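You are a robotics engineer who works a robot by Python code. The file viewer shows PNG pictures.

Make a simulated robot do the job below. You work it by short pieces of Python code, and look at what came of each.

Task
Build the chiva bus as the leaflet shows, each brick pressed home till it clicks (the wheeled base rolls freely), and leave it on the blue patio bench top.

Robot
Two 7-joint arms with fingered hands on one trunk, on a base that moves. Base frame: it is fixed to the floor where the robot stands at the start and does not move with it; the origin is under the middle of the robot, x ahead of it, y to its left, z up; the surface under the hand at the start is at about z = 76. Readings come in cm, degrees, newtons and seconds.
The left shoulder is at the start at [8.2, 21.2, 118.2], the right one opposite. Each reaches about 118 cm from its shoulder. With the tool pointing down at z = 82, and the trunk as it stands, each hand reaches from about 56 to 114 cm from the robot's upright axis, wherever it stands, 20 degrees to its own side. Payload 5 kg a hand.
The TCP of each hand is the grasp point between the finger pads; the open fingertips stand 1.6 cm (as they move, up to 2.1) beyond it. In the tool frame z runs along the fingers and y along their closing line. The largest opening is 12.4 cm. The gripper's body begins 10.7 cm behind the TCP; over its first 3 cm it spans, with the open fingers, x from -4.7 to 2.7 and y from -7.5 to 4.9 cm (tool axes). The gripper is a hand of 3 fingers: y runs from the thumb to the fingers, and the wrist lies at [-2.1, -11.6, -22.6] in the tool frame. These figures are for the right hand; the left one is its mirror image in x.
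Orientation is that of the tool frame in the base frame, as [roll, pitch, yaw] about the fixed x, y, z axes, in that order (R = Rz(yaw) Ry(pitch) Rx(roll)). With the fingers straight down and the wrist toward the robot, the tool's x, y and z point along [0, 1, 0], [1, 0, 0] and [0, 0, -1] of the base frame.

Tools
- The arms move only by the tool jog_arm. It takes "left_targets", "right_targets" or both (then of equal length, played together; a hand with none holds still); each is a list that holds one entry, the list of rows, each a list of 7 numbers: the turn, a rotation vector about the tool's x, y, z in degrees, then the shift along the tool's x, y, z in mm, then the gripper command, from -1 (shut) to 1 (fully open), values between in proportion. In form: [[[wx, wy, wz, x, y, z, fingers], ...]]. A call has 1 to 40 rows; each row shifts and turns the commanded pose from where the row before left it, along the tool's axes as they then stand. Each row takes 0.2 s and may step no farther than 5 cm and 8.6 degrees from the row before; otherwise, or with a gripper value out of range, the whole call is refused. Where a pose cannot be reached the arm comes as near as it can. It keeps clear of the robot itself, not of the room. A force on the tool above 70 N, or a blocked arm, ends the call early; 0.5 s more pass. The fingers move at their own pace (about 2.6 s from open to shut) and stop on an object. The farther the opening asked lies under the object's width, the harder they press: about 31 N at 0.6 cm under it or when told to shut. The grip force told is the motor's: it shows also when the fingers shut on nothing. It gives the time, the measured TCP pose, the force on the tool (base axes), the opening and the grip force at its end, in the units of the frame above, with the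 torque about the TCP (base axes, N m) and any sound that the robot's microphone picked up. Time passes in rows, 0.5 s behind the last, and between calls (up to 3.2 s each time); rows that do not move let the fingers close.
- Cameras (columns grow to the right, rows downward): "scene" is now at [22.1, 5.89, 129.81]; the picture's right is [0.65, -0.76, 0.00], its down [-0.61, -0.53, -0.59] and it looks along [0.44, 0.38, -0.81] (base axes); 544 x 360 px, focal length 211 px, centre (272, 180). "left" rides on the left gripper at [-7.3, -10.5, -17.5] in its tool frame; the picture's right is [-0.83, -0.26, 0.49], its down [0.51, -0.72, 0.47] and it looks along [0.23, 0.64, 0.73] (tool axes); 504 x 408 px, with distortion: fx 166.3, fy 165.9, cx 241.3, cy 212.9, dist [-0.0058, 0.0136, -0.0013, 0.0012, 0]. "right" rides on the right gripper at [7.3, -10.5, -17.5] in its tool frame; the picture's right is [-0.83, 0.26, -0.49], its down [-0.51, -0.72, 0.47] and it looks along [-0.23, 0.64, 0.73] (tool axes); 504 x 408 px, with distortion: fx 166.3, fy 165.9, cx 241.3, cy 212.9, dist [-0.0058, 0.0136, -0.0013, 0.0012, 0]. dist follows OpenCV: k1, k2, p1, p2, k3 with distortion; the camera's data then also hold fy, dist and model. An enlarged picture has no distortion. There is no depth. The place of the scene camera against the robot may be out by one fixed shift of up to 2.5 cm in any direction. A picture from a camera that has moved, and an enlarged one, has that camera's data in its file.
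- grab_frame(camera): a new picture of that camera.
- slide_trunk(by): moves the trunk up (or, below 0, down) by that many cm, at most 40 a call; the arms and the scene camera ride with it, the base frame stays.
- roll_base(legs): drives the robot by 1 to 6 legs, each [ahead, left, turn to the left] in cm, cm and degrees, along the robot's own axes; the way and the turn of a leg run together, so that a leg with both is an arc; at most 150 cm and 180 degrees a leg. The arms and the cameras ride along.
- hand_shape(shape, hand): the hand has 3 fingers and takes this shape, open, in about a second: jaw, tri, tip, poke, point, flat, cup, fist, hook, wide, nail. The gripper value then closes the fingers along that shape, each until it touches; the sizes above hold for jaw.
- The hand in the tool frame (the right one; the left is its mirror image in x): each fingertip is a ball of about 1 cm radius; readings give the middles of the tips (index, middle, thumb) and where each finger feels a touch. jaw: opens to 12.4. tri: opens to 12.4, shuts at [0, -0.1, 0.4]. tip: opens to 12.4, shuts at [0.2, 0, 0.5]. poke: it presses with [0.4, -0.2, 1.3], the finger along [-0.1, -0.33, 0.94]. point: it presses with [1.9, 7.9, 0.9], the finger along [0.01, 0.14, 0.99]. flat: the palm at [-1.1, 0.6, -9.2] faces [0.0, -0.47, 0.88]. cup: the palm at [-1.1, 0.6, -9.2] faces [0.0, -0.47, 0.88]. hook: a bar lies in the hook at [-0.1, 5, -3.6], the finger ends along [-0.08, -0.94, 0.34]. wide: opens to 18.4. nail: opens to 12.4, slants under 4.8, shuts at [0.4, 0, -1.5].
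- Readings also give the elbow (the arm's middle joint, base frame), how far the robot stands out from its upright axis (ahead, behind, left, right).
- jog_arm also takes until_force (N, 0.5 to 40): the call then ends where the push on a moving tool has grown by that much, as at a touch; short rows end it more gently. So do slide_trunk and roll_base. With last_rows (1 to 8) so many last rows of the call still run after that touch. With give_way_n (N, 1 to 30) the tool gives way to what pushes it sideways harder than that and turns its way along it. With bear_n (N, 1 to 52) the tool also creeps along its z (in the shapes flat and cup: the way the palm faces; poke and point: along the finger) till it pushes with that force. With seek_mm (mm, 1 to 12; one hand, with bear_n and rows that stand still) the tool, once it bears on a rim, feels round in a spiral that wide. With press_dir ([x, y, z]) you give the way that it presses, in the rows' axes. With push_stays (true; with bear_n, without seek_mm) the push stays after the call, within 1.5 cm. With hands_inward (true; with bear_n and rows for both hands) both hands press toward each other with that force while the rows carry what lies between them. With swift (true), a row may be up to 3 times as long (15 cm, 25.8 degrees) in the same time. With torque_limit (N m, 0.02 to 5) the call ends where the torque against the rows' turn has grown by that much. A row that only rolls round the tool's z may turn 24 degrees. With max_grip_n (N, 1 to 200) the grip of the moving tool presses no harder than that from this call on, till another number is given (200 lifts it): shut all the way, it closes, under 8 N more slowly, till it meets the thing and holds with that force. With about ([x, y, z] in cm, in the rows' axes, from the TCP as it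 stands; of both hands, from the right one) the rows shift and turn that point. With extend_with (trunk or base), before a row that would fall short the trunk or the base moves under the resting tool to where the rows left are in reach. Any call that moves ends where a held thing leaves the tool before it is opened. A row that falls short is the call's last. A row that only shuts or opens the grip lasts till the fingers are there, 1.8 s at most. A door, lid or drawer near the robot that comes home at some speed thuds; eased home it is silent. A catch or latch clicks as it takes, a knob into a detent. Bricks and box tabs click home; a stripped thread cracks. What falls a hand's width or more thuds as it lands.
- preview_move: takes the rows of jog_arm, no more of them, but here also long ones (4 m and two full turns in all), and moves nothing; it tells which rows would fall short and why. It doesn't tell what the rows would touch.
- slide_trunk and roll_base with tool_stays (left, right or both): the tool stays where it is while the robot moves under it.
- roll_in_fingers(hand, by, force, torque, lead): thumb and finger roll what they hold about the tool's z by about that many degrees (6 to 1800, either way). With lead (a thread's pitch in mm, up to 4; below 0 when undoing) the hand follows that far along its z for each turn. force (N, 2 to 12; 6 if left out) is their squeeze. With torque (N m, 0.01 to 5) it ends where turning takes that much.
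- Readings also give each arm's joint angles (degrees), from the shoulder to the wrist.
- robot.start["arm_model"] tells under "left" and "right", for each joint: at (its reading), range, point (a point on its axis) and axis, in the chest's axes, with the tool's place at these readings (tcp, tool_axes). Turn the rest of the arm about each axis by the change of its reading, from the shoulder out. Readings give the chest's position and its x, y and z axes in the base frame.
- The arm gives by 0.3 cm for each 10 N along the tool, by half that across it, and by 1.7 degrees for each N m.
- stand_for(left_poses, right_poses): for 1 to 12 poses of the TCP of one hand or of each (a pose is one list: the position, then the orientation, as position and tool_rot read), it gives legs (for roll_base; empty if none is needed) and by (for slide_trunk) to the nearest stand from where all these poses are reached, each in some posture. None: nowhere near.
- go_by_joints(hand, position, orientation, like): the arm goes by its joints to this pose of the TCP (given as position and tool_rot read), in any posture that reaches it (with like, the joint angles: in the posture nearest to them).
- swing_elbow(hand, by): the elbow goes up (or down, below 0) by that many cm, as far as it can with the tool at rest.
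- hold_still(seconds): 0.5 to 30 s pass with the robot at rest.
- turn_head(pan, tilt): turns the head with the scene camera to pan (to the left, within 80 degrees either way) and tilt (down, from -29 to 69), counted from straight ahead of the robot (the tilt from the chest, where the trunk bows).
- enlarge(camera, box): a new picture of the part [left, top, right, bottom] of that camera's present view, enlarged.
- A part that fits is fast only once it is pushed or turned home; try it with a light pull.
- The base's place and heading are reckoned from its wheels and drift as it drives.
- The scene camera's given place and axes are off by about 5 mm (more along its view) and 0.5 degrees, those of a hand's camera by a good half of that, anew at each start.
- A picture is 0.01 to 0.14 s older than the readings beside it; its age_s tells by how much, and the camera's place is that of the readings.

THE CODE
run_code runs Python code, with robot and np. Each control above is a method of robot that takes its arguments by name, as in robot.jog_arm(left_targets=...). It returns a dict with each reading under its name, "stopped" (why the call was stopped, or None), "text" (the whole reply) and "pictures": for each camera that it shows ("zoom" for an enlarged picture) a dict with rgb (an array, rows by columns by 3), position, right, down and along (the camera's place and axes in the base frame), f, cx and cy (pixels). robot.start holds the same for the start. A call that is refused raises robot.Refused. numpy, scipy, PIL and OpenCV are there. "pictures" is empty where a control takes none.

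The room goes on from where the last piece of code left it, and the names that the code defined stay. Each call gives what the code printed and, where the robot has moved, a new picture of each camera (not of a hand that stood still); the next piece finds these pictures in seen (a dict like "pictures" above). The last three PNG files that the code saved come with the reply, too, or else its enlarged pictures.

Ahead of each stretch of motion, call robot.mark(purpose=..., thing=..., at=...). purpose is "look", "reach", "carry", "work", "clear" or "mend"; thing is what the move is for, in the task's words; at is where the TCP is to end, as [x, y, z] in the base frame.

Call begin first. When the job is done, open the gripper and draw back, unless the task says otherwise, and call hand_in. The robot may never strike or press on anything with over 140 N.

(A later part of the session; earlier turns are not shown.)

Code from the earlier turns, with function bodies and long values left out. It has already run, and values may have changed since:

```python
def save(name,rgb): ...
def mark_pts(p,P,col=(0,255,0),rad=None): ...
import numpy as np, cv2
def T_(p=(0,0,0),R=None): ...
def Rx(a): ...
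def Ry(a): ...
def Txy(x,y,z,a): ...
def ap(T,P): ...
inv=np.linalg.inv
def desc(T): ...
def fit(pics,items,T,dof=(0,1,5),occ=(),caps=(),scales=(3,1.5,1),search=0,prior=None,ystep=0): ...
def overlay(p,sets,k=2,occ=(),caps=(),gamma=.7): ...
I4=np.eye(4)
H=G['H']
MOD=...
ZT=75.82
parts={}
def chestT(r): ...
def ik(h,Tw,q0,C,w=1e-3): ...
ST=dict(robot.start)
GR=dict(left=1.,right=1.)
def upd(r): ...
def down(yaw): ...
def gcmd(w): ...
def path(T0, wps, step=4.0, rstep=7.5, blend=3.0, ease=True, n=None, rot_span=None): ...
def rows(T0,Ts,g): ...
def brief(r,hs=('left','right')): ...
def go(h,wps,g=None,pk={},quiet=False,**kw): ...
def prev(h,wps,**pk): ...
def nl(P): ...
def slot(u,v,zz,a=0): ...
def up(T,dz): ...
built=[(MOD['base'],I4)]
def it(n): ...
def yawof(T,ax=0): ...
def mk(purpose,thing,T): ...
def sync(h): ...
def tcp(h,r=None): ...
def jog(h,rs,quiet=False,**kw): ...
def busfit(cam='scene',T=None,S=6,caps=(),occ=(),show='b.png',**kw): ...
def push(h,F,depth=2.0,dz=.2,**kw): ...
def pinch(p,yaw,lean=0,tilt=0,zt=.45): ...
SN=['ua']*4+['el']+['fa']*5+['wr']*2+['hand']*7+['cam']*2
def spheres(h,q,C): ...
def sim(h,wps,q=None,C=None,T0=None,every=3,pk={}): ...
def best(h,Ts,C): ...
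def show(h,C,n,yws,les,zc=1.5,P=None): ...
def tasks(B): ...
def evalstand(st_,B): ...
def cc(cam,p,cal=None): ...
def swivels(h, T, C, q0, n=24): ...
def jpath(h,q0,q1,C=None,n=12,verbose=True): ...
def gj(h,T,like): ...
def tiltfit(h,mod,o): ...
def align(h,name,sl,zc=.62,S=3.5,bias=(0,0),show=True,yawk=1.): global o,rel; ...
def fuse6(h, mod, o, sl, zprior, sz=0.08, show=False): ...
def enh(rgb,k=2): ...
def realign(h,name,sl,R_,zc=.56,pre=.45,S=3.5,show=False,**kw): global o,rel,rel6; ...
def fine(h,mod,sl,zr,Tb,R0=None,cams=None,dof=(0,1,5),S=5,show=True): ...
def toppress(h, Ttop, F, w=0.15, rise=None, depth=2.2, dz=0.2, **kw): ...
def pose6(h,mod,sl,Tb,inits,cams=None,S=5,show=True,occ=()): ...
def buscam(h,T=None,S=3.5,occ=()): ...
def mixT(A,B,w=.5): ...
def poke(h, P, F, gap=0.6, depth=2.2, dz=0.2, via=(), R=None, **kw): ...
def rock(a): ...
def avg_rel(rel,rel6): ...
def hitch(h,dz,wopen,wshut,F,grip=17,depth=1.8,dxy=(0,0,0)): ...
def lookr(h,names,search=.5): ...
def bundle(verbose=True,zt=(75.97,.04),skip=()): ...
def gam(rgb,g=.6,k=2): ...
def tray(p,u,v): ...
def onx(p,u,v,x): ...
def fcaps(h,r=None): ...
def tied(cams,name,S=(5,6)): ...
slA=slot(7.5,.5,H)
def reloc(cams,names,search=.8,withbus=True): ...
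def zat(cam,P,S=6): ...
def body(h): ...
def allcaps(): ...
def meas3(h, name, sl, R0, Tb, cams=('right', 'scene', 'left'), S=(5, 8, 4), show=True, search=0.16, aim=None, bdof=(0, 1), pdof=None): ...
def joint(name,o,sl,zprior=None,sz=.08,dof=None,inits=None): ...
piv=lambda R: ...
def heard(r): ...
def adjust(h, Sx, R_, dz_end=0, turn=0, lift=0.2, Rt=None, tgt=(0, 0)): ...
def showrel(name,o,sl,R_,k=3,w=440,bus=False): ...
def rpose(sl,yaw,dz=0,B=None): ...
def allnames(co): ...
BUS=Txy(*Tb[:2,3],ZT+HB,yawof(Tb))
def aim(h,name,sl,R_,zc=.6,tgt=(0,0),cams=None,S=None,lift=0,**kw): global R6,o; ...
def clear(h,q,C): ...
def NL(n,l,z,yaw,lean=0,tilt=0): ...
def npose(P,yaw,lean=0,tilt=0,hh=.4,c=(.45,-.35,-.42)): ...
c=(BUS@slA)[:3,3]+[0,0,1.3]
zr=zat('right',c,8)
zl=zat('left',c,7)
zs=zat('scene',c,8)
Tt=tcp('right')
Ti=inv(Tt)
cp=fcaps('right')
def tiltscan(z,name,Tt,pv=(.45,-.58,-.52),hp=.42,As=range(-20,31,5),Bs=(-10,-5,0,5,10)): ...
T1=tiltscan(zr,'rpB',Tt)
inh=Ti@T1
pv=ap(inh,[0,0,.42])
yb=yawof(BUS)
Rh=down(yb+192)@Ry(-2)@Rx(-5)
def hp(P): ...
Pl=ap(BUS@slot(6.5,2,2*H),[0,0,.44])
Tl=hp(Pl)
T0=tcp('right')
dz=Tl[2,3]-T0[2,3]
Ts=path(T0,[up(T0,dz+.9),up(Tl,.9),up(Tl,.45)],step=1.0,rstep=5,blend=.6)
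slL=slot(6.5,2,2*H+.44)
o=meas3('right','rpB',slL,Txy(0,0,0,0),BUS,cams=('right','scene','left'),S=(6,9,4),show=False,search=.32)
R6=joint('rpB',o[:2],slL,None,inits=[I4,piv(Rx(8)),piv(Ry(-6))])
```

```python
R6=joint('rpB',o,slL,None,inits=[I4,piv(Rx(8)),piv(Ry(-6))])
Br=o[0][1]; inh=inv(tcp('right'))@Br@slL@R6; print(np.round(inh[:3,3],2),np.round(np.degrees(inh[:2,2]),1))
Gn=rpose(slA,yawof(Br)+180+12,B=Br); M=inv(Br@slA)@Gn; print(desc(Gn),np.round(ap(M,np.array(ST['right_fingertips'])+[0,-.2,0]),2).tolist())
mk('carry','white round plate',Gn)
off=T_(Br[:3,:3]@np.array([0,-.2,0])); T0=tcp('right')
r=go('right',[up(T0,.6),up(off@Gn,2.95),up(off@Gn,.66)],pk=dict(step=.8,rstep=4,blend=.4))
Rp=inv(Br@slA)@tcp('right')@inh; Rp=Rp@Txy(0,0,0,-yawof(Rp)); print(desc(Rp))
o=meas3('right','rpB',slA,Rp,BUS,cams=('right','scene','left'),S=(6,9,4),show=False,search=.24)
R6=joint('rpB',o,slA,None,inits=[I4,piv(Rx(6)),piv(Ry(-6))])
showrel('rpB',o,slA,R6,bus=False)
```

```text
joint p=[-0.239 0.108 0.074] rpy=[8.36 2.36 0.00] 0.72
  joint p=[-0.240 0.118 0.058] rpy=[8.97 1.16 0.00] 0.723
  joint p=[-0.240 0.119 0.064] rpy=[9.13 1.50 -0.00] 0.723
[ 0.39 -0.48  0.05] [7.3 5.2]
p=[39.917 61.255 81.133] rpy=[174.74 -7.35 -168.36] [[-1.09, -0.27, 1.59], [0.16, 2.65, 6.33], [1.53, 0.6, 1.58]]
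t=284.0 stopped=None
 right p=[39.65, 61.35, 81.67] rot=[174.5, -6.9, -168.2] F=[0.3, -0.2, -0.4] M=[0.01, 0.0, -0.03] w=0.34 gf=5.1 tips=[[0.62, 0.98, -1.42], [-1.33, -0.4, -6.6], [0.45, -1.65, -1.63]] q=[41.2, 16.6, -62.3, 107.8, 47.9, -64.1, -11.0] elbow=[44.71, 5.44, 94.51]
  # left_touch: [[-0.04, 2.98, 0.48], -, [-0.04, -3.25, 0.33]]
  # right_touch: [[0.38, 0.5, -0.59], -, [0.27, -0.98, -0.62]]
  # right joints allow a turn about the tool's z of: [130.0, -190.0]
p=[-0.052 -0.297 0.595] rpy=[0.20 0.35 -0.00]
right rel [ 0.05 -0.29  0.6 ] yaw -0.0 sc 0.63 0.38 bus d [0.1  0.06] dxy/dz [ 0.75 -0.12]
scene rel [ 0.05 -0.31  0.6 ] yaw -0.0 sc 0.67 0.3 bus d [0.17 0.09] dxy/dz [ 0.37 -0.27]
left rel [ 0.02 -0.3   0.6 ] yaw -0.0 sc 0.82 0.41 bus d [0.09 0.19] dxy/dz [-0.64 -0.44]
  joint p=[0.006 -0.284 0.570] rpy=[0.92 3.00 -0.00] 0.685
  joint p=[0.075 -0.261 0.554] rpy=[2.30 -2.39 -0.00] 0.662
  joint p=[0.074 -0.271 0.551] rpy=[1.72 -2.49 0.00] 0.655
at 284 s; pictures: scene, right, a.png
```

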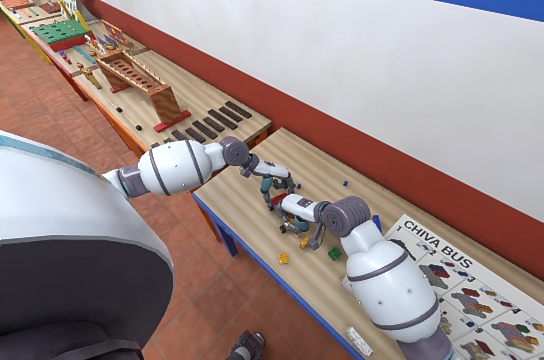

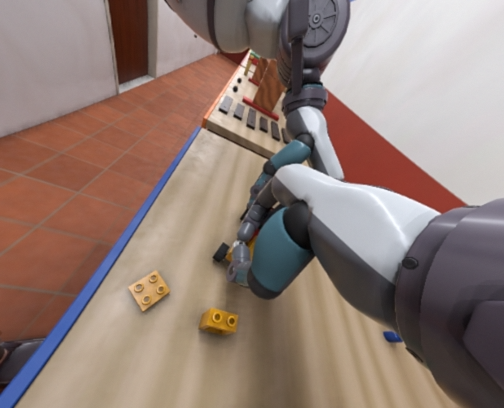

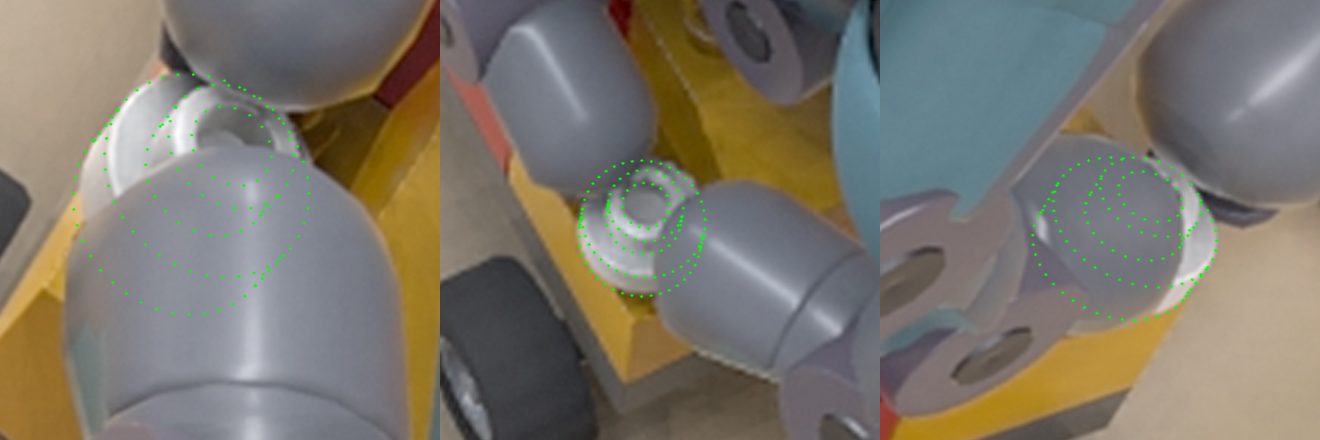

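```python
Rp=aim('right','rpB',slA,Txy(.03,-.285,.58,0),zc=.6,tgt=(0,-.01))
o=meas3('right','rpB',slA,Rp,BUS,cams=('right','scene','left'),S=(6,9,4),show=False)
R6=joint('rpB',o,slA,None,inits=[I4,piv(Rx(5)),piv(Ry(-5))])
showrel('rpB',o,slA,R6,bus=False)
```

```text
t=284.9 stopped=None
 right p=[39.84, 61.33, 81.8] rot=[174.5, -6.8, -168.2] F=[-0.1, -0.8, 0.4] M=[-0.01, 0.01, 0.02] w=0.34 gf=5.1 tips=[[0.62, 0.98, -1.42], [-1.33, -0.4, -6.6], [0.45, -1.65, -1.63]] q=[41.4, 16.7, -62.1, 107.6, 48.2, -64.1, -11.2] elbow=[45.14, 5.28, 94.56]
  # left_touch: [[-0.04, 3.02, 0.56], -, [0.06, -3.35, 0.38]]
  # right_touch: [[0.38, 0.49, -0.69], -, [0.3, -1.01, -0.63]]
  # right joints allow a turn about the tool's z of: [130.0, -190.0]
  by arm p=[0.083 0.193 0.660] rpy=[0.14 0.02 0.02]
right rel [-0.06  0.03  0.66] yaw 0.0 sc 0.73 0.51 bus d [ 0.27 -0.1 ] dxy/dz [ 0.75 -0.12]
scene rel [-0.08  0.05  0.66] yaw 0.0 sc 0.63 0.32 bus d [0.14 0.  ] dxy/dz [ 0.37 -0.28]
left rel [-0.07  0.04  0.66] yaw 0.0 sc 0.76 0.4 bus d [0.08 0.13] dxy/dz [-0.64 -0.46]
  joint p=[-0.054 0.046 0.688] rpy=[1.15 1.47 -0.00] 0.695
  joint p=[-0.052 0.049 0.693] rpy=[1.43 1.23 0.00] 0.705
  joint p=[-0.054 0.046 0.690] rpy=[1.30 1.29 -0.00] 0.701
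at 285 s; pictures: scene, right, a.png
```

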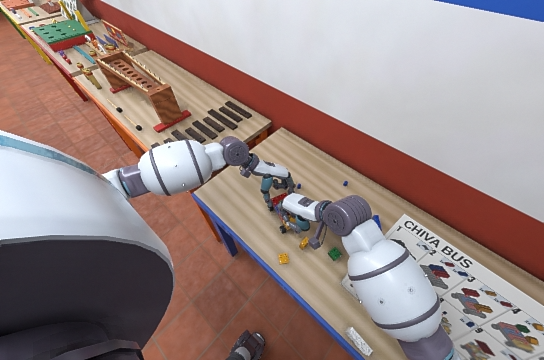

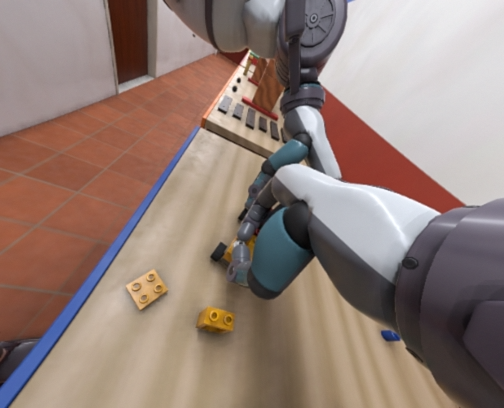

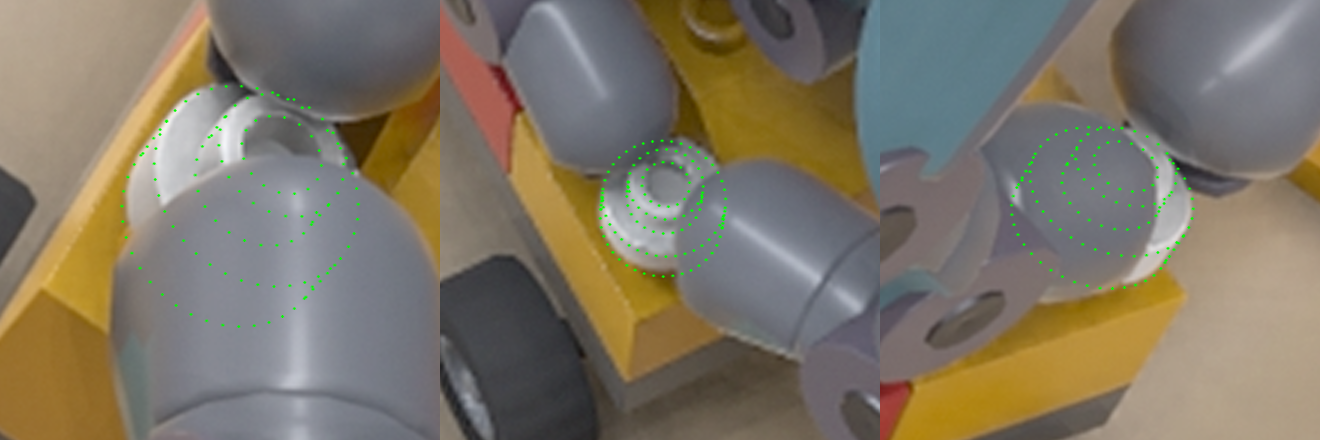

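```python
mk('work','white round plate',up(tcp('right'),-.69))
g0=tcp('right'); Sx=o[0][1]@slA; off=T_(Sx[:3,:3]@np.array([.055,-.04,0]))
r=jog('right',rows(g0,[up(off@g0,-.1*k) for k in range(1,4)]+[up(off@g0,-.3-.14*k) for k in range(1,12)],-1),until_force=15,max_grip_n=12); print(heard(r),ST['left_force'])
Rp=inv(Sx)@tcp('right')@inv(g0)@Sx@R6; print('  by arm',desc(Rp))
o=meas3('right','rpB',slA,Rp,BUS,cams=('right','scene','left'),S=(6,9,4),show=False)
R6=joint('rpB',o,slA,None,inits=[I4,piv(Rx(8)),piv(Rx(-8))])
showrel('rpB',o,slA,R6,bus=False)
```

```text
t=288.0 stopped=stopped in row 13 (right hand): the force on the tool changed by as much as was asked; the commanded pose now lies on the row's line, as far along as the tool got
 right p=[39.83, 61.27, 81.08] rot=[174.5, -6.9, -168.2] F=[-0.3, -0.8, 3.7] M=[0.01, 0.0, -0.04] w=0.45 gf=5.6 tips=[[0.62, 0.98, -1.42], [-1.32, -0.56, -6.4], [0.41, -1.82, -1.64]] q=[41.1, 16.6, -62.3, 106.9, 48.1, -63.4, -11.7] elbow=[44.89, 5.2, 94.21]
  # left_touch: [[0.0, 3.02, 0.43], -, [-0.01, -3.32, 0.33]]
  # right_touch: [[0.37, 0.51, -0.58], -, [0.12, -1.1, -0.65]]
  # right joints allow a turn about the tool's z of: [140.0, -190.0]
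  # stopped in row 13 (right hand): the force on the tool changed by as much as was asked; the commanded pose now lies on the row's line, as far along as the tool got
[] [0.2, 1.0, -0.5]
  by arm p=[-0.163 -0.192 0.011] rpy=[1.34 1.20 -0.09]
right rel [-0.02 -0.    0.01] yaw -0.1 sc 0.64 0.46 bus d [0.13 0.14] dxy/dz [ 0.76 -0.12]
scene rel [-0.03  0.02  0.01] yaw -0.1 sc 0.6 0.3 bus d [0.13 0.07] dxy/dz [ 0.37 -0.27]
left rel [-0.02  0.02  0.01] yaw -0.1 sc 0.81 0.41 bus d [0.05 0.19] dxy/dz [-0.62 -0.44]
  joint p=[0.014 -0.000 -0.001] rpy=[0.98 -1.84 0.00] 0.677
  joint p=[0.011 -0.002 -0.003] rpy=[0.74 -1.51 -0.00] 0.677
  joint p=[-0.015 -0.002 0.007] rpy=[0.67 0.15 0.00] 0.686
at 288 s; pictures: scene, right, a.png
```

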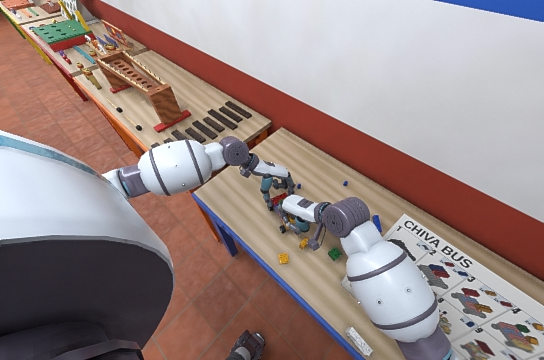

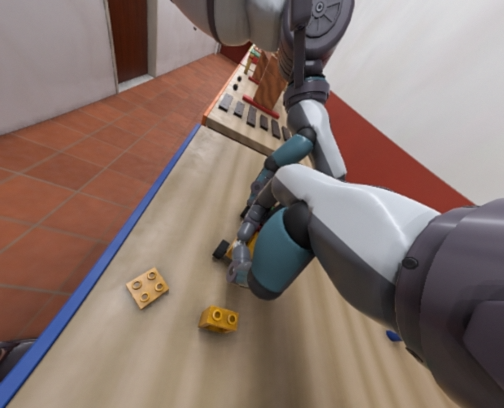

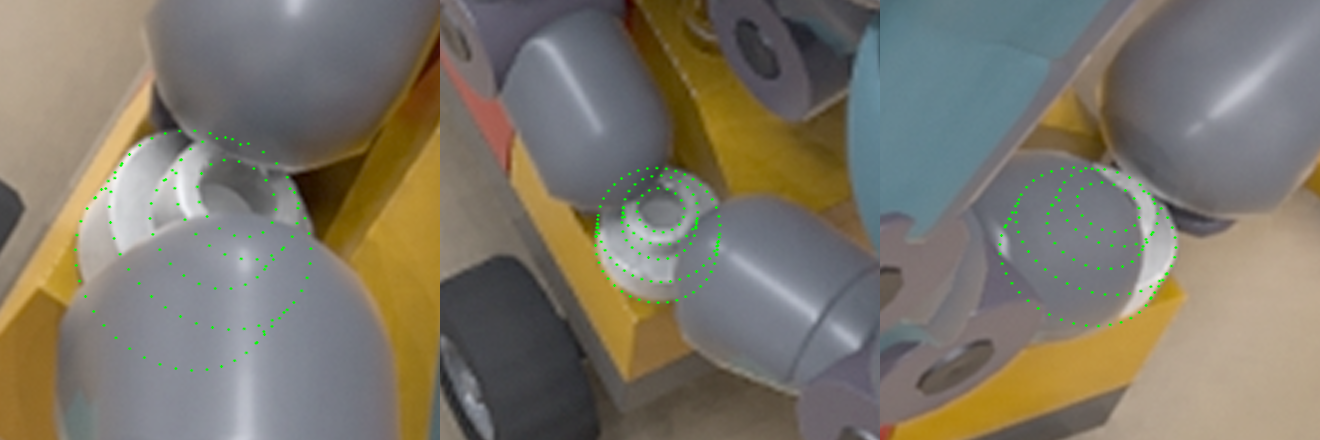

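```python
g0=tcp('right')
r=push('right',20,depth=1.5,dz=.15,max_grip_n=16); print(heard(r),ST['left_force'],tcp('right')[:3,3]-g0[:3,3])
o=meas3('right','rpB',slA,Txy(0,0,0,0),BUS,cams=('right','scene','left'),S=(6,9,4),show=False)
R6=joint('rpB',o,slA,None,inits=[I4])
showrel('rpB',o,slA,R6,bus=False)
```

```text
t=290.5 stopped=stopped in row 9 (right hand): the force on the tool changed by as much as was asked; the commanded pose now lies on the row's line, as far along as the tool got
 right p=[39.84, 61.31, 81.04] rot=[174.1, -7.3, -168.2] F=[-1.6, -0.4, 3.8] M=[0.0, 0.05, 0.0] w=0.5 gf=5.0 tips=[[0.62, 0.98, -1.42], [-1.24, -0.48, -6.27], [0.41, -1.82, -1.64]] q=[40.9, 16.7, -62.2, 106.8, 48.3, -63.0, -11.8] elbow=[44.8, 5.27, 94.57]
  # left_touch: [[-0.01, 3.03, 0.59], -, [0.02, -3.31, 0.34]]
  # right_touch: [[0.42, 0.53, -0.71], -, [0.22, -1.11, -0.68]]
  # right joints allow a turn about the tool's z of: [140.0, -190.0]
  # heard: click
  # stopped in row 9 (right hand): the force on the tool changed by as much as was asked; the commanded pose now lies on the row's line, as far along as the tool got
['heard: click'] [0.5, 1.0, -0.4] [-0.1610639  -0.02420044 -0.09097306]
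right rel [ 0.04 -0.01  0.  ] yaw 0.0 sc 0.61 0.51 bus d [-0.05  0.08] dxy/dz [ 0.76 -0.12]
scene rel [0.04 0.01 0.  ] yaw 0.0 sc 0.58 0.3 bus d [0.14 0.1 ] dxy/dz [ 0.37 -0.27]
left rel [0.01 0.   0.  ] yaw 0.0 sc 0.89 0.41 bus d [0.06 0.25] dxy/dz [-0.62 -0.45]
  joint p=[0.028 -0.008 -0.031] rpy=[-0.71 -0.03 0.00] 0.646
at 291 s; pictures: scene, a.png
```

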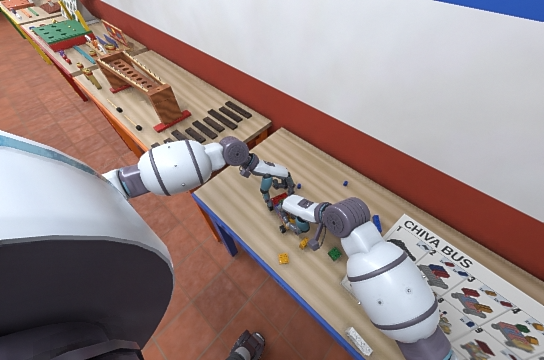

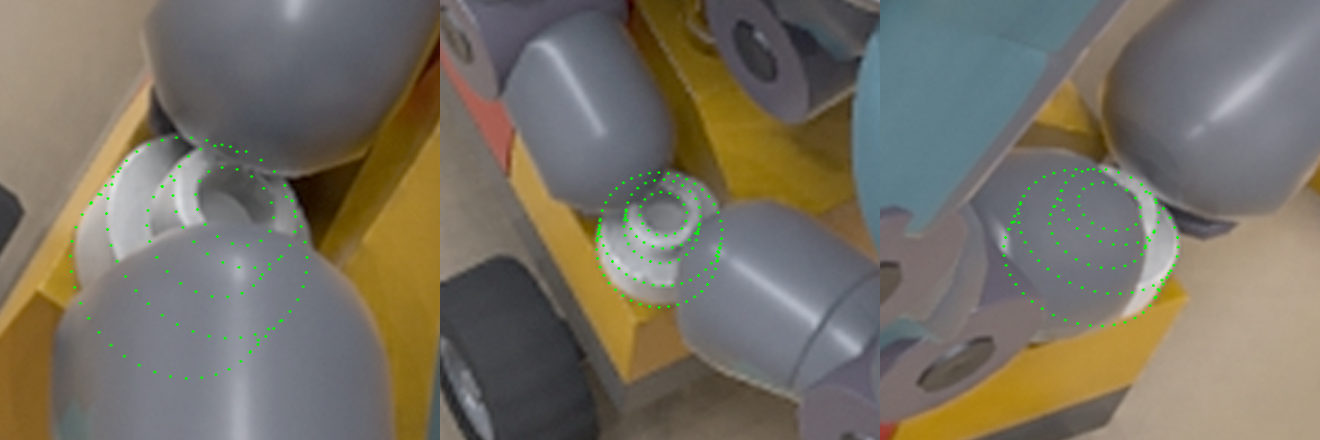

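```python
built.append((MOD['rp'],slA))
C2=chestT(ST)
def hh(qr,ql,C=None):
    C=chestT(ST) if C is None else C
    a,ra,_,_=spheres('right',np.array(qr,float),C); b,rb,_,_=spheres('left',np.array(ql,float),C)
    d=np.linalg.norm(a[:,None]-b[None],axis=2)-ra[:,None]-rb[None]; i,j=np.unravel_index(d.argmin(),d.shape); return round(float(d.min()),1),SN[i]+'/'+SN[j]
z=zat('scene',parts['wind'][1][:3,3]+[0,0,2],6); T1,s=fit([z],it('wind'),parts['wind'][1],search=.4); print(desc(T1),s,desc(parts['wind'][1])); save('a.png',overlay(z,[(it('wind'),T1)]))
Tw=T1; slW=slot(5.5,2,H)
for le in (10,20,28):
    Tg=pinch(Tw[:3,3]+[0,0,1.9],yawof(Tw)+90,le)
    Tp=pinch((BUS@slW)[:3,3]+[0,0,1.9],yawof(BUS)+90,le)
    print('lean',le)
    q1=sim('right',[up(tcp('right'),7),up(Tg,9),Tg],every=99)
    q2=sim('right',[up(Tg,9),up(Tp,8),Tp],q=q1,T0=Tg,every=4); print(hh(q2,ST['left_joint angles']))
```

```text
p=[40.615 24.859 75.971] rpy=[0.00 0.00 12.90] 0.6290472004486907 p=[40.593 24.860 75.971] rpy=[0.00 0.00 12.77]
lean 10
0 [39.7 61.3 83. ] e=0.00 [ 42.  17. -62. 109.  48. -65. -10.] elbow [45.  5. 95.] clear 4.2 leaflet/fa
14 [40.7 24.9 78.3] e=0.00 [ 24.  59. -53. 128.  67. -52. -28.] elbow [ 41. -28. 109.] clear 8.1 leaflet/hand
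worst (4.2, 'leaflet/fa', 0)
0 [40.7 24.9 80.3] e=0.00 [ 24.  60. -53. 130.  67. -53. -27.] elbow [ 41. -28. 110.] clear 8.8 right wall/el
4 [40.9 30.9 88. ] e=0.00 [ 25.  54. -47. 139.  53. -61.   2.] elbow [ 41. -25. 106.] clear 10.5 leaflet/hand
8 [41.2 41.9 89.1] e=0.00 [ 22.  32. -48. 139.  21. -79.  32.] elbow [ 36. -12.  94.] clear 8.6 leaflet/hand
12 [41.6 52.9 90.3] e=0.00 [ 23.  10. -54. 131.  -9. -97.  51.] elbow [31.  5. 89.] clear 11.3 bench/el
16 [41.9 63.3 90.3] e=0.00 [  20.  -11.  -55.  113.  -36. -104.   66.] elbow [22. 20. 89.] clear 13.9 bench/el
19 [41.9 63.8 83.4] e=0.00 [ 19.  -8. -55. 107. -35. -97.  72.] elbow [22. 18. 89.] clear 11.7 bench/fa
worst (8.0, 'right wall/el', 1)
(1.1, 'cam/cam')
lean 20
0 [39.7 61.3 83. ] e=0.00 [ 42.  17. -62. 109.  48. -65. -10.] elbow [45.  5. 95.] clear 4.2 leaflet/fa
14 [40.8 24.9 78.3] e=0.00 [ 24.  56. -50. 123.  78. -59. -32.] elbow [ 41. -26. 107.] clear 4.9 leaflet/wr
worst (4.2, 'leaflet/fa', 0)
0 [40.8 24.9 80.2] e=0.00 [ 25.  57. -50. 125.  79. -60. -30.] elbow [ 41. -26. 108.] clear 5.8 leaflet/wr
4 [40.9 30.9 87.9] e=0.00 [ 26.  54. -45. 134.  67. -60.  -2.] elbow [ 42. -25. 106.] clear 9.3 leaflet/hand
8 [41.3 41.9 89.1] e=0.00 [ 21.  36. -44. 137.  32. -71.  33.] elbow [ 36. -15.  96.] clear 7.2 leaflet/hand
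12 [41.6 52.9 90.3] e=0.00 [ 19.  13. -49. 132.  -3. -87.  54.] elbow [29.  1. 88.] clear 11.1 leaflet/hand
16 [41.9 63.3 90.2] e=0.00 [ 19.  -6. -56. 117. -32. -97.  74.] elbow [23. 16. 88.] clear 14.0 bench/fa
19 [41.9 63.7 83.4] e=0.00 [ 17.  -3. -56. 111. -32. -89.  79.] elbow [22. 14. 88.] clear 10.9 bench/fa
worst (5.8, 'leaflet/wr', 0)
(4.5, 'cam/cam')
lean 28
0 [39.7 61.3 83. ] e=0.00 [ 42.  17. -62. 109.  48. -65. -10.] elbow [45.  5. 95.] clear 4.2 leaflet/fa
14 [40.8 24.9 78.3] e=0.00 [ 25.  54. -49. 118.  86. -64. -33.] elbow [ 41. -25. 106.] clear 1.8 leaflet/wr
worst (1.8, 'leaflet/wr', 14)
0 [40.8 24.9 80.2] e=0.00 [ 25.  54. -48. 121.  86. -65. -31.] elbow [ 41. -25. 106.] clear 2.7 leaflet/wr
4 [41.  30.9 87.9] e=0.00 [ 26.  53. -44. 130.  77. -61.  -5.] elbow [ 42. -24. 106.] clear 7.9 leaflet/wr
8 [41.3 41.9 89.1] e=0.00 [ 20.  38. -41. 135.  41. -64.  32.] elbow [ 36. -16.  96.] clear 6.2 leaflet/hand
12 [41.6 52.8 90.2] e=0.00 [ 15.  15. -45. 133.   3. -79.  55.] elbow [27. -1. 88.] clear 10.0 leaflet/hand
16 [41.9 63.2 90.2] e=0.00 [ 13.  -5. -52. 120. -32. -87.  75.] elbow [19. 14. 88.] clear 14.6 bench/fa
19 [41.9 63.7 83.4] e=0.00 [ 12.  -3. -52. 113. -32. -79.  80.] elbow [18. 11. 87.] clear 10.9 bench/fa
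worst (2.7, 'leaflet/wr', 0)
(7.2, 'cam/cam')
at 291 s; pictures: a.png
```

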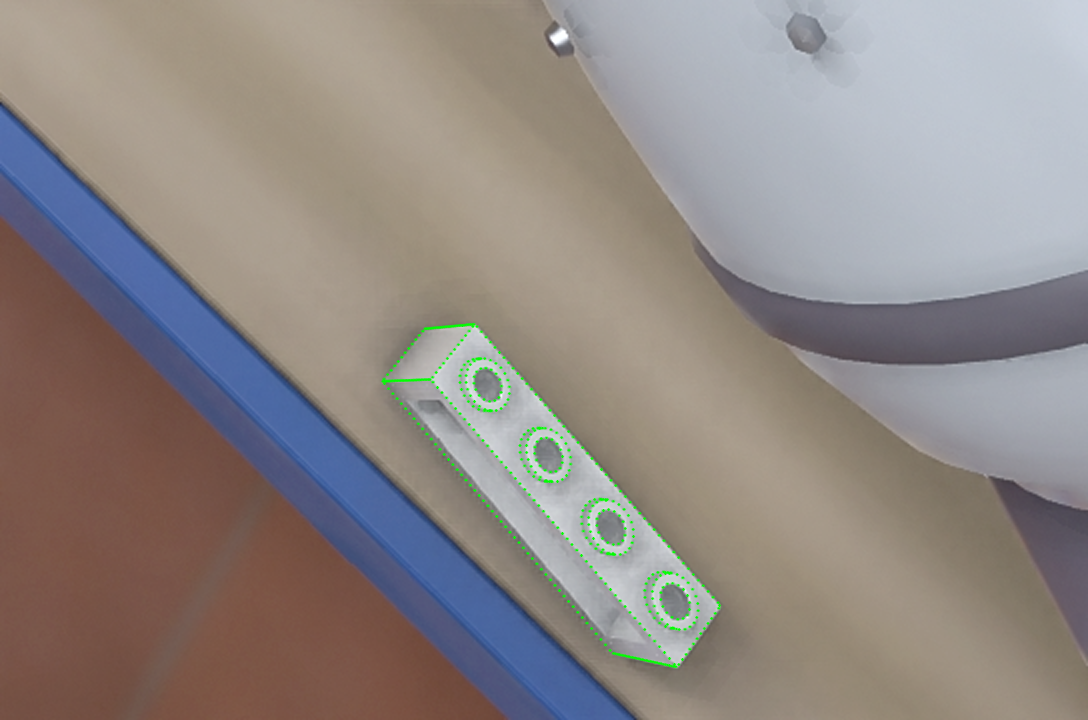

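```python
le=19
Tg=pinch(Tw[:3,3]+[0,0,1.9],yawof(Tw)+90,le); Tp=pinch((BUS@slW)[:3,3]+[0,0,1.9],yawof(BUS)+90,le)
prev('right',[up(tcp('right'),7),up(Tg,9),Tg,up(Tg,9),up(Tp,8),Tp],n=38)
# and the left hand's next reach, to the yellow 1x4
Ty=parts['y14'][1]; print(desc(Ty))
for le2 in (-25,-15):
    Tgy=pinch(Ty[:3,3]+[0,0,1.3],yawof(Ty)-90,le2); Tpy=pinch((BUS@slot(.5,2,H))[:3,3]+[0,0,1.3],yawof(BUS)+90,le2)
    qr=np.array([17,-3,-56,111,-32,-89,79.])
    q=np.array(ST['left_joint angles']); 
    for T in path(tcp('left'),[up(tcp('left'),7),T_((55,70,90),down(-45)@Ry(le2)),up(Tgy,8),Tgy])[::2]:
        q,e,pts=ik('left',T,q,C2); print(np.round(T[:3,3]),round(e,2),np.round(q),clear('left',q,C2),hh(qr,q))
```

```text
every row is in reach
right fingertips at the last pose, as now bent (base frame): [[43.1, 63.8, 84.6], [41.6, 60.5, 88.7], [40.3, 63.5, 84.7]]
p=[60.757 50.048 75.971] rpy=[0.00 0.00 7.12]
[42. 71. 83.] 0.0 [  3.  54.  -7. 113.  77. -52.  -3.] (14.8, 'bench/hand') (4.3, 'cam/cam')
[44. 71. 88.] 0.0 [  8.  56.  -8. 114.  81. -57.  -4.] (19.8, 'bench/hand') (6.5, 'cam/cam')
[48. 71. 89.] 0.0 [ 23.  51. -16. 106.  87. -70. -17.] (19.5, 'bench/fa') (9.3, 'hand/hand')
[52. 70. 90.] 0.0 [ 35.  45. -22.  96.  89. -81. -29.] (18.8, 'back wall/wr') (10.2, 'cam/fa')
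[56. 67. 89.] 0.0 [ 44.  39. -29.  89.  90. -90. -38.] (12.7, 'back wall/wr') (10.0, 'cam/fa')
[58. 60. 88.] 0.0 [ 49.  32. -35.  86.  88. -95. -44.] (9.9, 'back wall/wr') (5.3, 'cam/fa')
[60. 53. 86.] 0.0 [  53.   24.  -42.   81.   86. -100.  -50.] (7.6, 'back wall/wr') (0.5, 'cam/fa')
[61. 50. 81.] 0.0 [ 53.  20. -46.  75.  83. -99. -57.] (7.0, 'back wall/wr') (-1.6, 'cam/el')
[61. 50. 78.] 0.0 [ 52.  19. -47.  71.  82. -97. -61.] (7.1, 'back wall/wr') (-2.2, 'cam/el')
[42. 71. 83.] 0.0 [  3.  54.  -7. 113.  77. -52.  -3.] (14.8, 'bench/hand') (4.3, 'cam/cam')
[44. 71. 88.] 0.0 [  7.  56.  -8. 115.  80. -57.  -4.] (19.8, 'bench/hand') (6.2, 'cam/cam')
[48. 71. 89.] 0.0 [ 21.  52. -15. 109.  83. -67. -17.] (20.1, 'bench/fa') (9.0, 'hand/hand')
[52. 70. 90.] 0.0 [ 33.  47. -22. 102.  85. -76. -29.] (20.4, 'bench/fa') (9.4, 'cam/fa')
[56. 68. 89.] 0.0 [ 41.  42. -28.  96.  84. -84. -39.] (16.1, 'back wall/wr') (8.4, 'cam/fa')
[58. 61. 88.] 0.0 [ 46.  35. -35.  94.  83. -89. -45.] (13.3, 'back wall/wr') (5.4, 'cam/fa')
[60. 53. 86.] 0.0 [ 50.  28. -41.  89.  82. -93. -52.] (8.3, 'leaflet/hand') (1.0, 'cam/fa')
[61. 50. 82.] 0.0 [ 50.  23. -45.  83.  80. -93. -59.] (8.3, 'leaflet/hand') (-1.5, 'cam/fa')
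[61. 50. 78.] 0.0 [ 49.  22. -46.  80.  79. -91. -63.] (10.0, 'bench/hand') (-1.7, 'cam/fa')
at 291 s; pictures: scene
```

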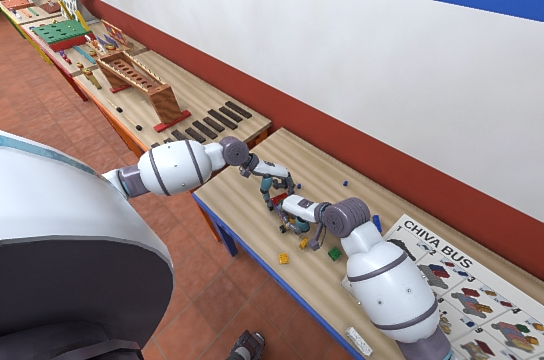

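```python
def sim2(TL,TR,ql=None,qr=None,every=2,C=None):
    C=chestT(ST) if C is None else C
    ql=np.array(ST['left_joint angles'] if ql is None else ql,float); qr=np.array(ST['right_joint angles'] if qr is None else qr,float); w=[(99,''),(99,''),(99,'')]
    for i,(a,b) in enumerate(zip(TL,TR)):
        ql,el,_=ik('left',a,ql,C); qr,er,_=ik('right',b,qr,C); c=[clear('left',ql,C),clear('right',qr,C),hh(qr,ql,C)]
        w=[min(x,y) for x,y in zip(w,c)]
        if i%every==0 or i==len(TL)-1 or max(el,er)>.05: print(i,np.round(a[:3,3]),np.round(b[:3,3]),'e %.1f %.1f'%(el,er),c)
    print('worst',w,np.round(ql),np.round(qr)); return ql,qr
def paths2(wl,wr,pk={},lagl=0,lagr=0,Tl=None,Tr=None):
    Tl=tcp('left') if Tl is None else Tl; Tr=tcp('right') if Tr is None else Tr
    n=max(len(path(Tl,wl,**pk))+lagl,len(path(Tr,wr,**pk))+lagr); k={a:b for a,b in pk.items() if a!='n'}
    return [Tl]*lagl+list(path(Tl,wl,n=n-lagl,**k)),[Tr]*lagr+list(path(Tr,wr,n=n-lagr,**k))
def jog2(rl,rr,**kw):
    r=upd(robot.jog_arm(left_targets=[rl],right_targets=[rr],**kw)); GR['left']=rl[-1][6]; GR['right']=rr[-1][6]; sync('left'); sync('right'); brief(r); return r
def leave2(TL,TR,gl,gr,clr=2.5,**kw):
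    # gl, gr = (opening at release, opening to have at the end)
    out=[]
    for h,Ts,(ga,gb) in (('left',TL,gl),('right',TR,gr)):
        T0=tcp(h); F=np.array(ST[h+'_force']); g=np.full(len(Ts),gb)
        for i,T in enumerate(Ts):
            if T[2,3]<T0[2,3]+clr and i<len(Ts)-2: g[i]=ga
            else: break
        out.append([[0,0,0,0,0,0,ga]]+rows(T0,Ts,g))
    return jog2(*out,**kw)
le2=-24
Tgy=pinch(Ty[:3,3]+[0,0,1.3],yawof(Ty)-90,le2)
wl=[up(tcp('left'),7),T_((53,68,89),down(-45)@Ry(le2)),up(Tgy,7),up(Tgy,4.5)]
wr=[up(tcp('right'),7),up(Tg,9),up(Tg,5.5)]
TL,TR=paths2(wl,wr,pk=dict(step=4,blend=2.5),lagl=2); ql,qr=sim2(TL,TR)
g=robot.grab_frame(camera='left'); z=zat('left',Ty[:3,3]+[0,-3,0],4); 
save('a.png',mark_pts(z,ap(Tgy,np.array([[0,5.,.45],[0,-5.,.45]]))-[0,0,1.2],rad=1))
```

```text
0 [42. 71. 81.] [40. 61. 83.] e 0.0 0.0 [(12.9, 'bench/hand'), (4.1, 'leaflet/fa'), (5.8, 'hand/hand')]
2 [42. 71. 83.] [40. 60. 88.] e 0.0 0.0 [(14.8, 'bench/hand'), (5.4, 'leaflet/fa'), (7.6, 'hand/hand')]
4 [43. 71. 88.] [40. 55. 88.] e 0.0 0.0 [(19.8, 'bench/hand'), (6.4, 'leaflet/wr'), (12.0, 'hand/hand')]
6 [47. 70. 88.] [40. 49. 88.] e 0.0 0.0 [(19.3, 'bench/fa'), (6.8, 'leaflet/wr'), (17.5, 'hand/hand')]
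8 [51. 69. 89.] [40. 43. 88.] e 0.0 0.0 [(19.0, 'bench/fa'), (7.4, 'leaflet/wr'), (22.2, 'hand/hand')]
10 [54. 65. 88.] [40. 37. 88.] e 0.0 0.0 [(14.8, 'back wall/wr'), (8.1, 'leaflet/wr'), (24.7, 'hand/hand')]
12 [57. 58. 87.] [41. 30. 87.] e 0.0 0.0 [(10.9, 'back wall/wr'), (8.8, 'leaflet/wr'), (24.6, 'hand/hand')]
14 [60. 51. 85.] [41. 25. 87.] e 0.0 0.0 [(7.7, 'back wall/wr'), (8.9, 'right wall/el'), (24.2, 'hand/hand')]
16 [61. 50. 82.] [41. 25. 84.] e 0.0 0.0 [(7.3, 'back wall/wr'), (7.9, 'leaflet/wr'), (23.7, 'hand/hand')]
worst [(7.2, 'back wall/wr'), (4.1, 'leaflet/fa'), (5.8, 'hand/hand')] [ 53.  20. -46.  76.  84. -99. -57.] [ 26.  59. -49. 129.  79. -61. -27.]
at 291 s; pictures: a.png
```

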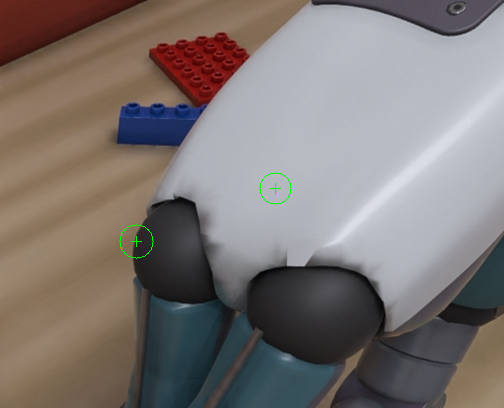

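```python
mk('reach','white windscreen and yellow 1x4 brick',Tg)
r=leave2(TL,TR,(gcmd(7.8),gcmd(8)),(gcmd(2.4),gcmd(8)))
def see(h,name,T0=None,S=5,search=.4,dof=None,cams=None):
    T0=parts[name][1] if T0 is None else T0; rnd=MOD[parts[name][0]]['kind']=='round'; hgt=MOD[parts[name][0]]['h']; cp=allcaps(); out=[]
    for cam in cams or [h]:
        z=zat(cam,T0[:3,3]+[0,0,hgt/2],S if cam!='scene' else 6); cpp=[k for k in cp if np.linalg.norm(np.array(k[0])-z['position'])>3]
        try:
            T,s=fit([z],it(name),T0,search=search,caps=cpp,dof=(0,1) if rnd else (0,1,5))
            Tz,sz=fit([z],it(name),T,caps=cpp,dof=(0,1,2) if rnd else (0,1,2,5),scales=(1.5,1))
        except ZeroDivisionError: print(cam,name,'hidden'); continue
        print(cam,name,desc(T),round(s,2),'d',np.round(T[:2,3]-T0[:2,3],2),'| free z: %.2f'%(Tz[2,3]-ZT)); out.append(T)
        save(cam+'_m.png',overlay(z,[(it(name),T)],caps=cpp))
    return out[0] if out else None
Tw=see('right','wind',Tw,S=4); Ty=see('left','y14',S=3)
BUS=busfit('scene',du=.6,dv=.4,dy=2,show='b.png')
```

```text
t=296.8 stopped=None
 left p=[60.92, 50.67, 82.04] rot=[-179.9, 24.2, 7.5] F=[-0.6, 0.5, 0.1] M=[-0.05, -0.03, -0.02] w=8.0 gf=0.1 tips=[[0.06, 4.84, 0.54], [1.29, -0.34, -5.71], [0.0, -5.0, 0.42]] q=[53.8, 20.9, -46.9, 75.9, 84.4, -98.0, -56.8] elbow=[26.97, 71.32, 101.64]
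 right p=[40.95, 24.93, 83.69] rot=[-179.6, -19.0, -167.1] F=[-0.5, -0.6, -0.7] M=[0.01, -0.02, -0.04] w=7.96 gf=0.1 tips=[[-0.05, 4.92, 0.49], [-1.23, -0.43, -5.66], [0.07, -5.13, 0.38]] q=[26.9, 58.8, -49.1, 129.0, 79.0, -61.0, -26.5] elbow=[42.24, -27.09, 109.26]
  # left joints allow a turn about the tool's z of: [110.0, -130.0]
  # right joints allow a turn about the tool's z of: [100.0, -190.0]
right wind p=[40.467 24.861 75.971] rpy=[0.00 0.00 12.51] 0.71 d [-0.15  0.  ] | free z: -0.14
left y14 p=[62.662 49.761 75.971] rpy=[0.00 0.00 -33.19] 0.21 d [ 1.91 -0.29] | free z: -4.08
bus p=[42.047 66.365 79.174] rpy=[0.00 0.00 -90.73] [np.float64(0.34), np.float64(0.24), np.float64(0.24), np.float64(0.19)]
at 297 s; pictures: scene, right, left, right_m.png, left_m.png, b.png
```

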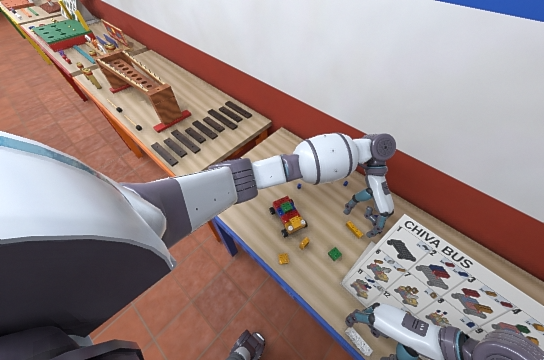

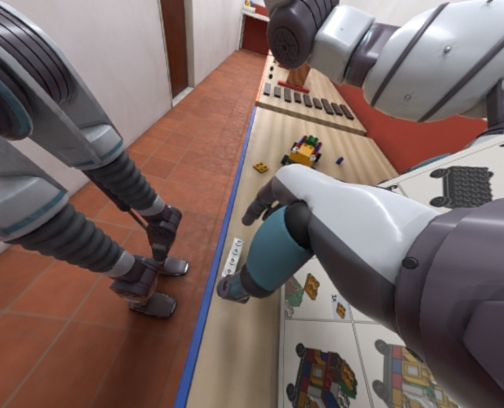

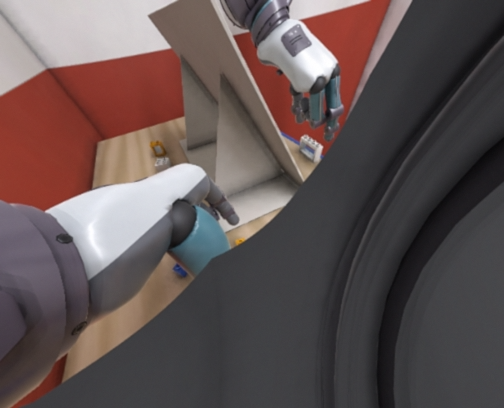

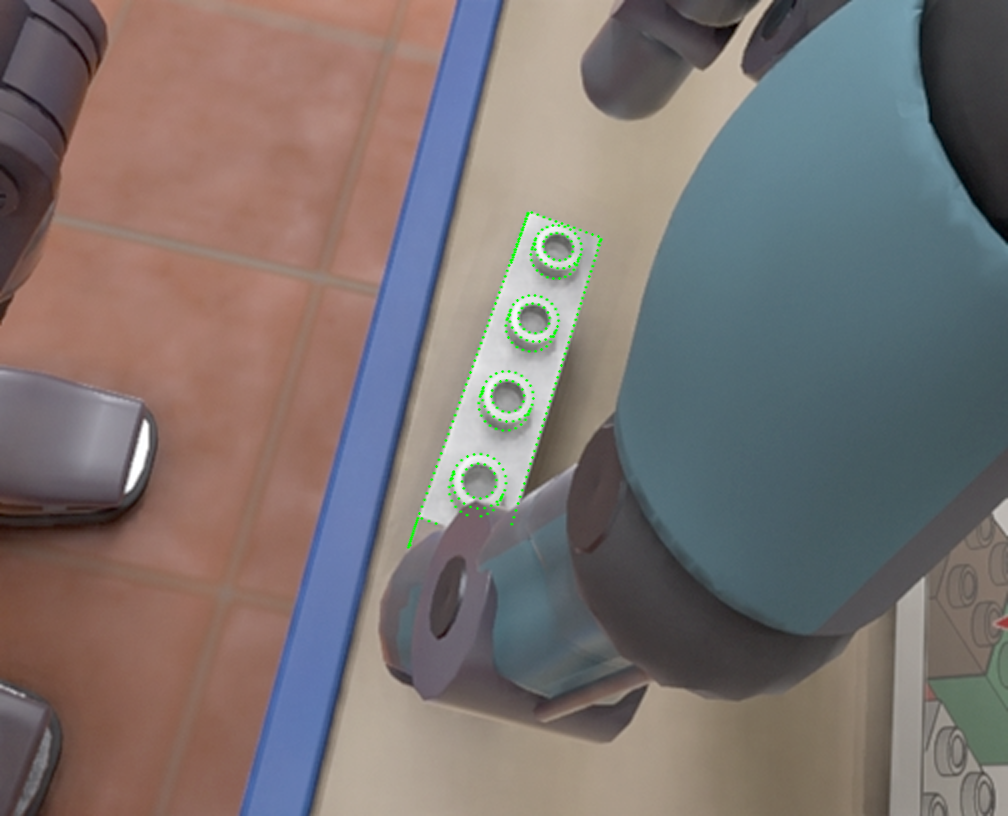

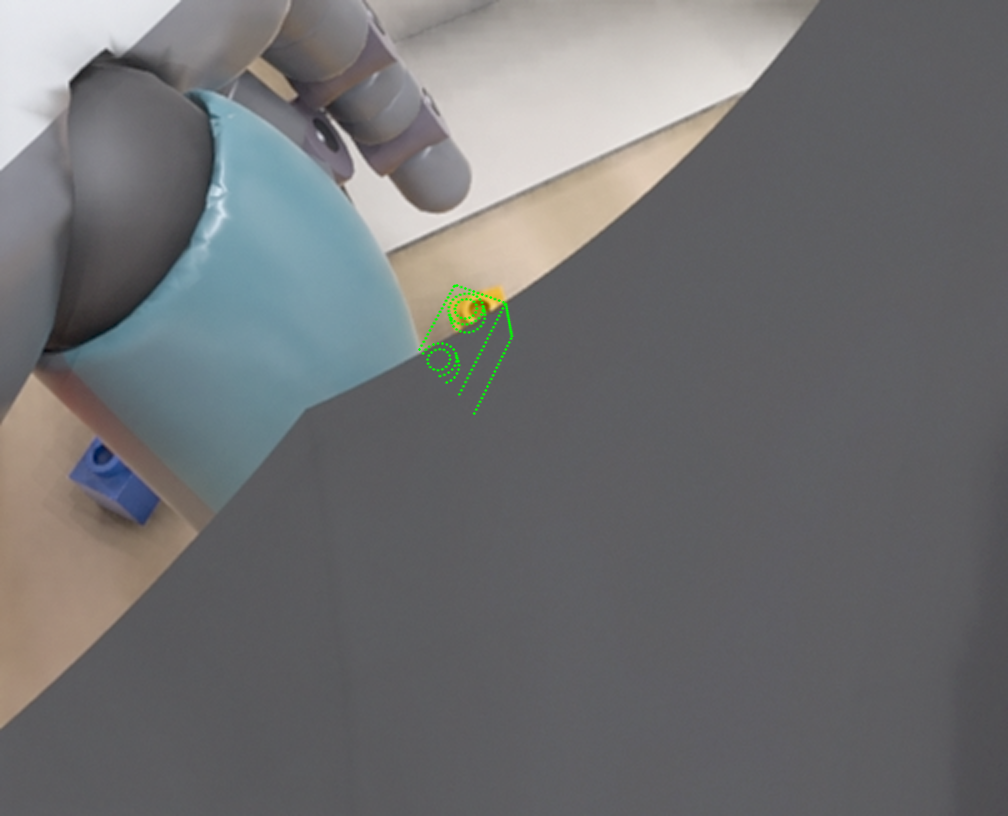

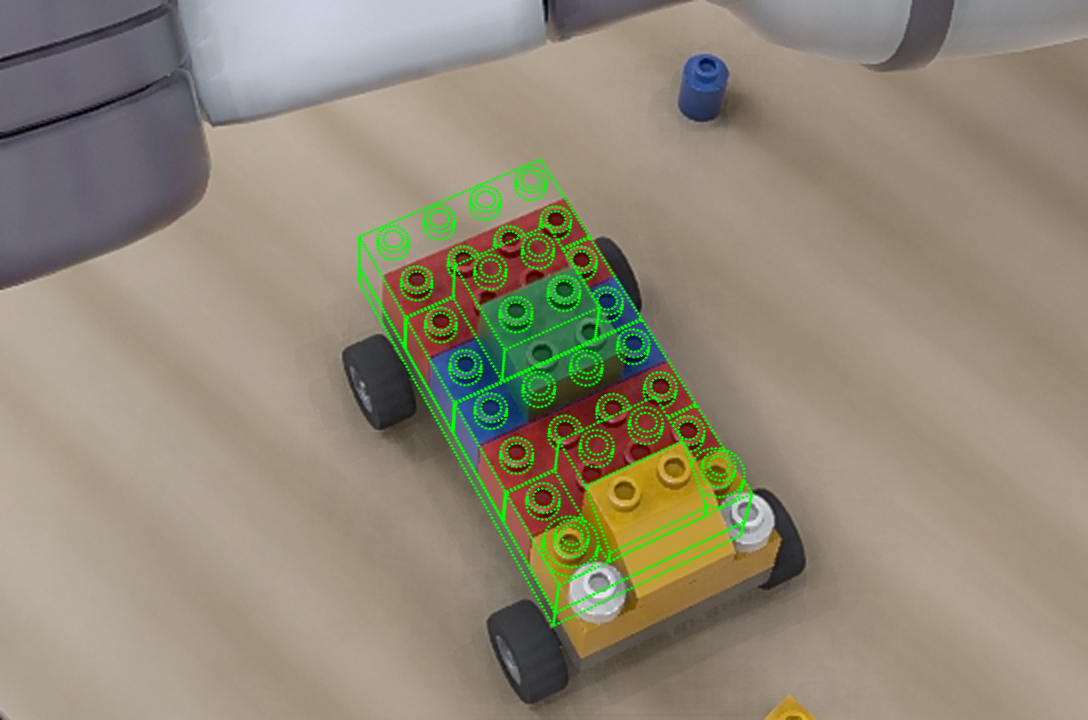

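```python
BUS=busfit('scene',du=2.5,dv=.4,dy=2,show='b.png')
Ty=see('scene','y14',cams=['scene'])
Tgy=pinch(Ty[:3,3]+[0,0,1.3],yawof(Ty)-90,le2)
z=zat('scene',Ty[:3,3]+[0,-2,0],6)
tp=ap(Tgy,np.array([[0,4.85,.5],[0,-5.,.45]])); tp[:,2]=ZT
save('a.png',cv2.resize(mark_pts(z,tp,rad=1.1),None,fx=2,fy=2))
```

```text
bus p=[42.036 64.805 79.174] rpy=[0.00 0.00 -90.85] [np.float64(0.67), np.float64(0.67), np.float64(0.26), np.float64(0.24)]
scene y14 p=[60.704 50.041 75.971] rpy=[0.00 0.00 7.29] 0.68 d [-0.05 -0.01] | free z: -0.74
at 297 s; pictures: b.png, scene_m.png, a.png
```

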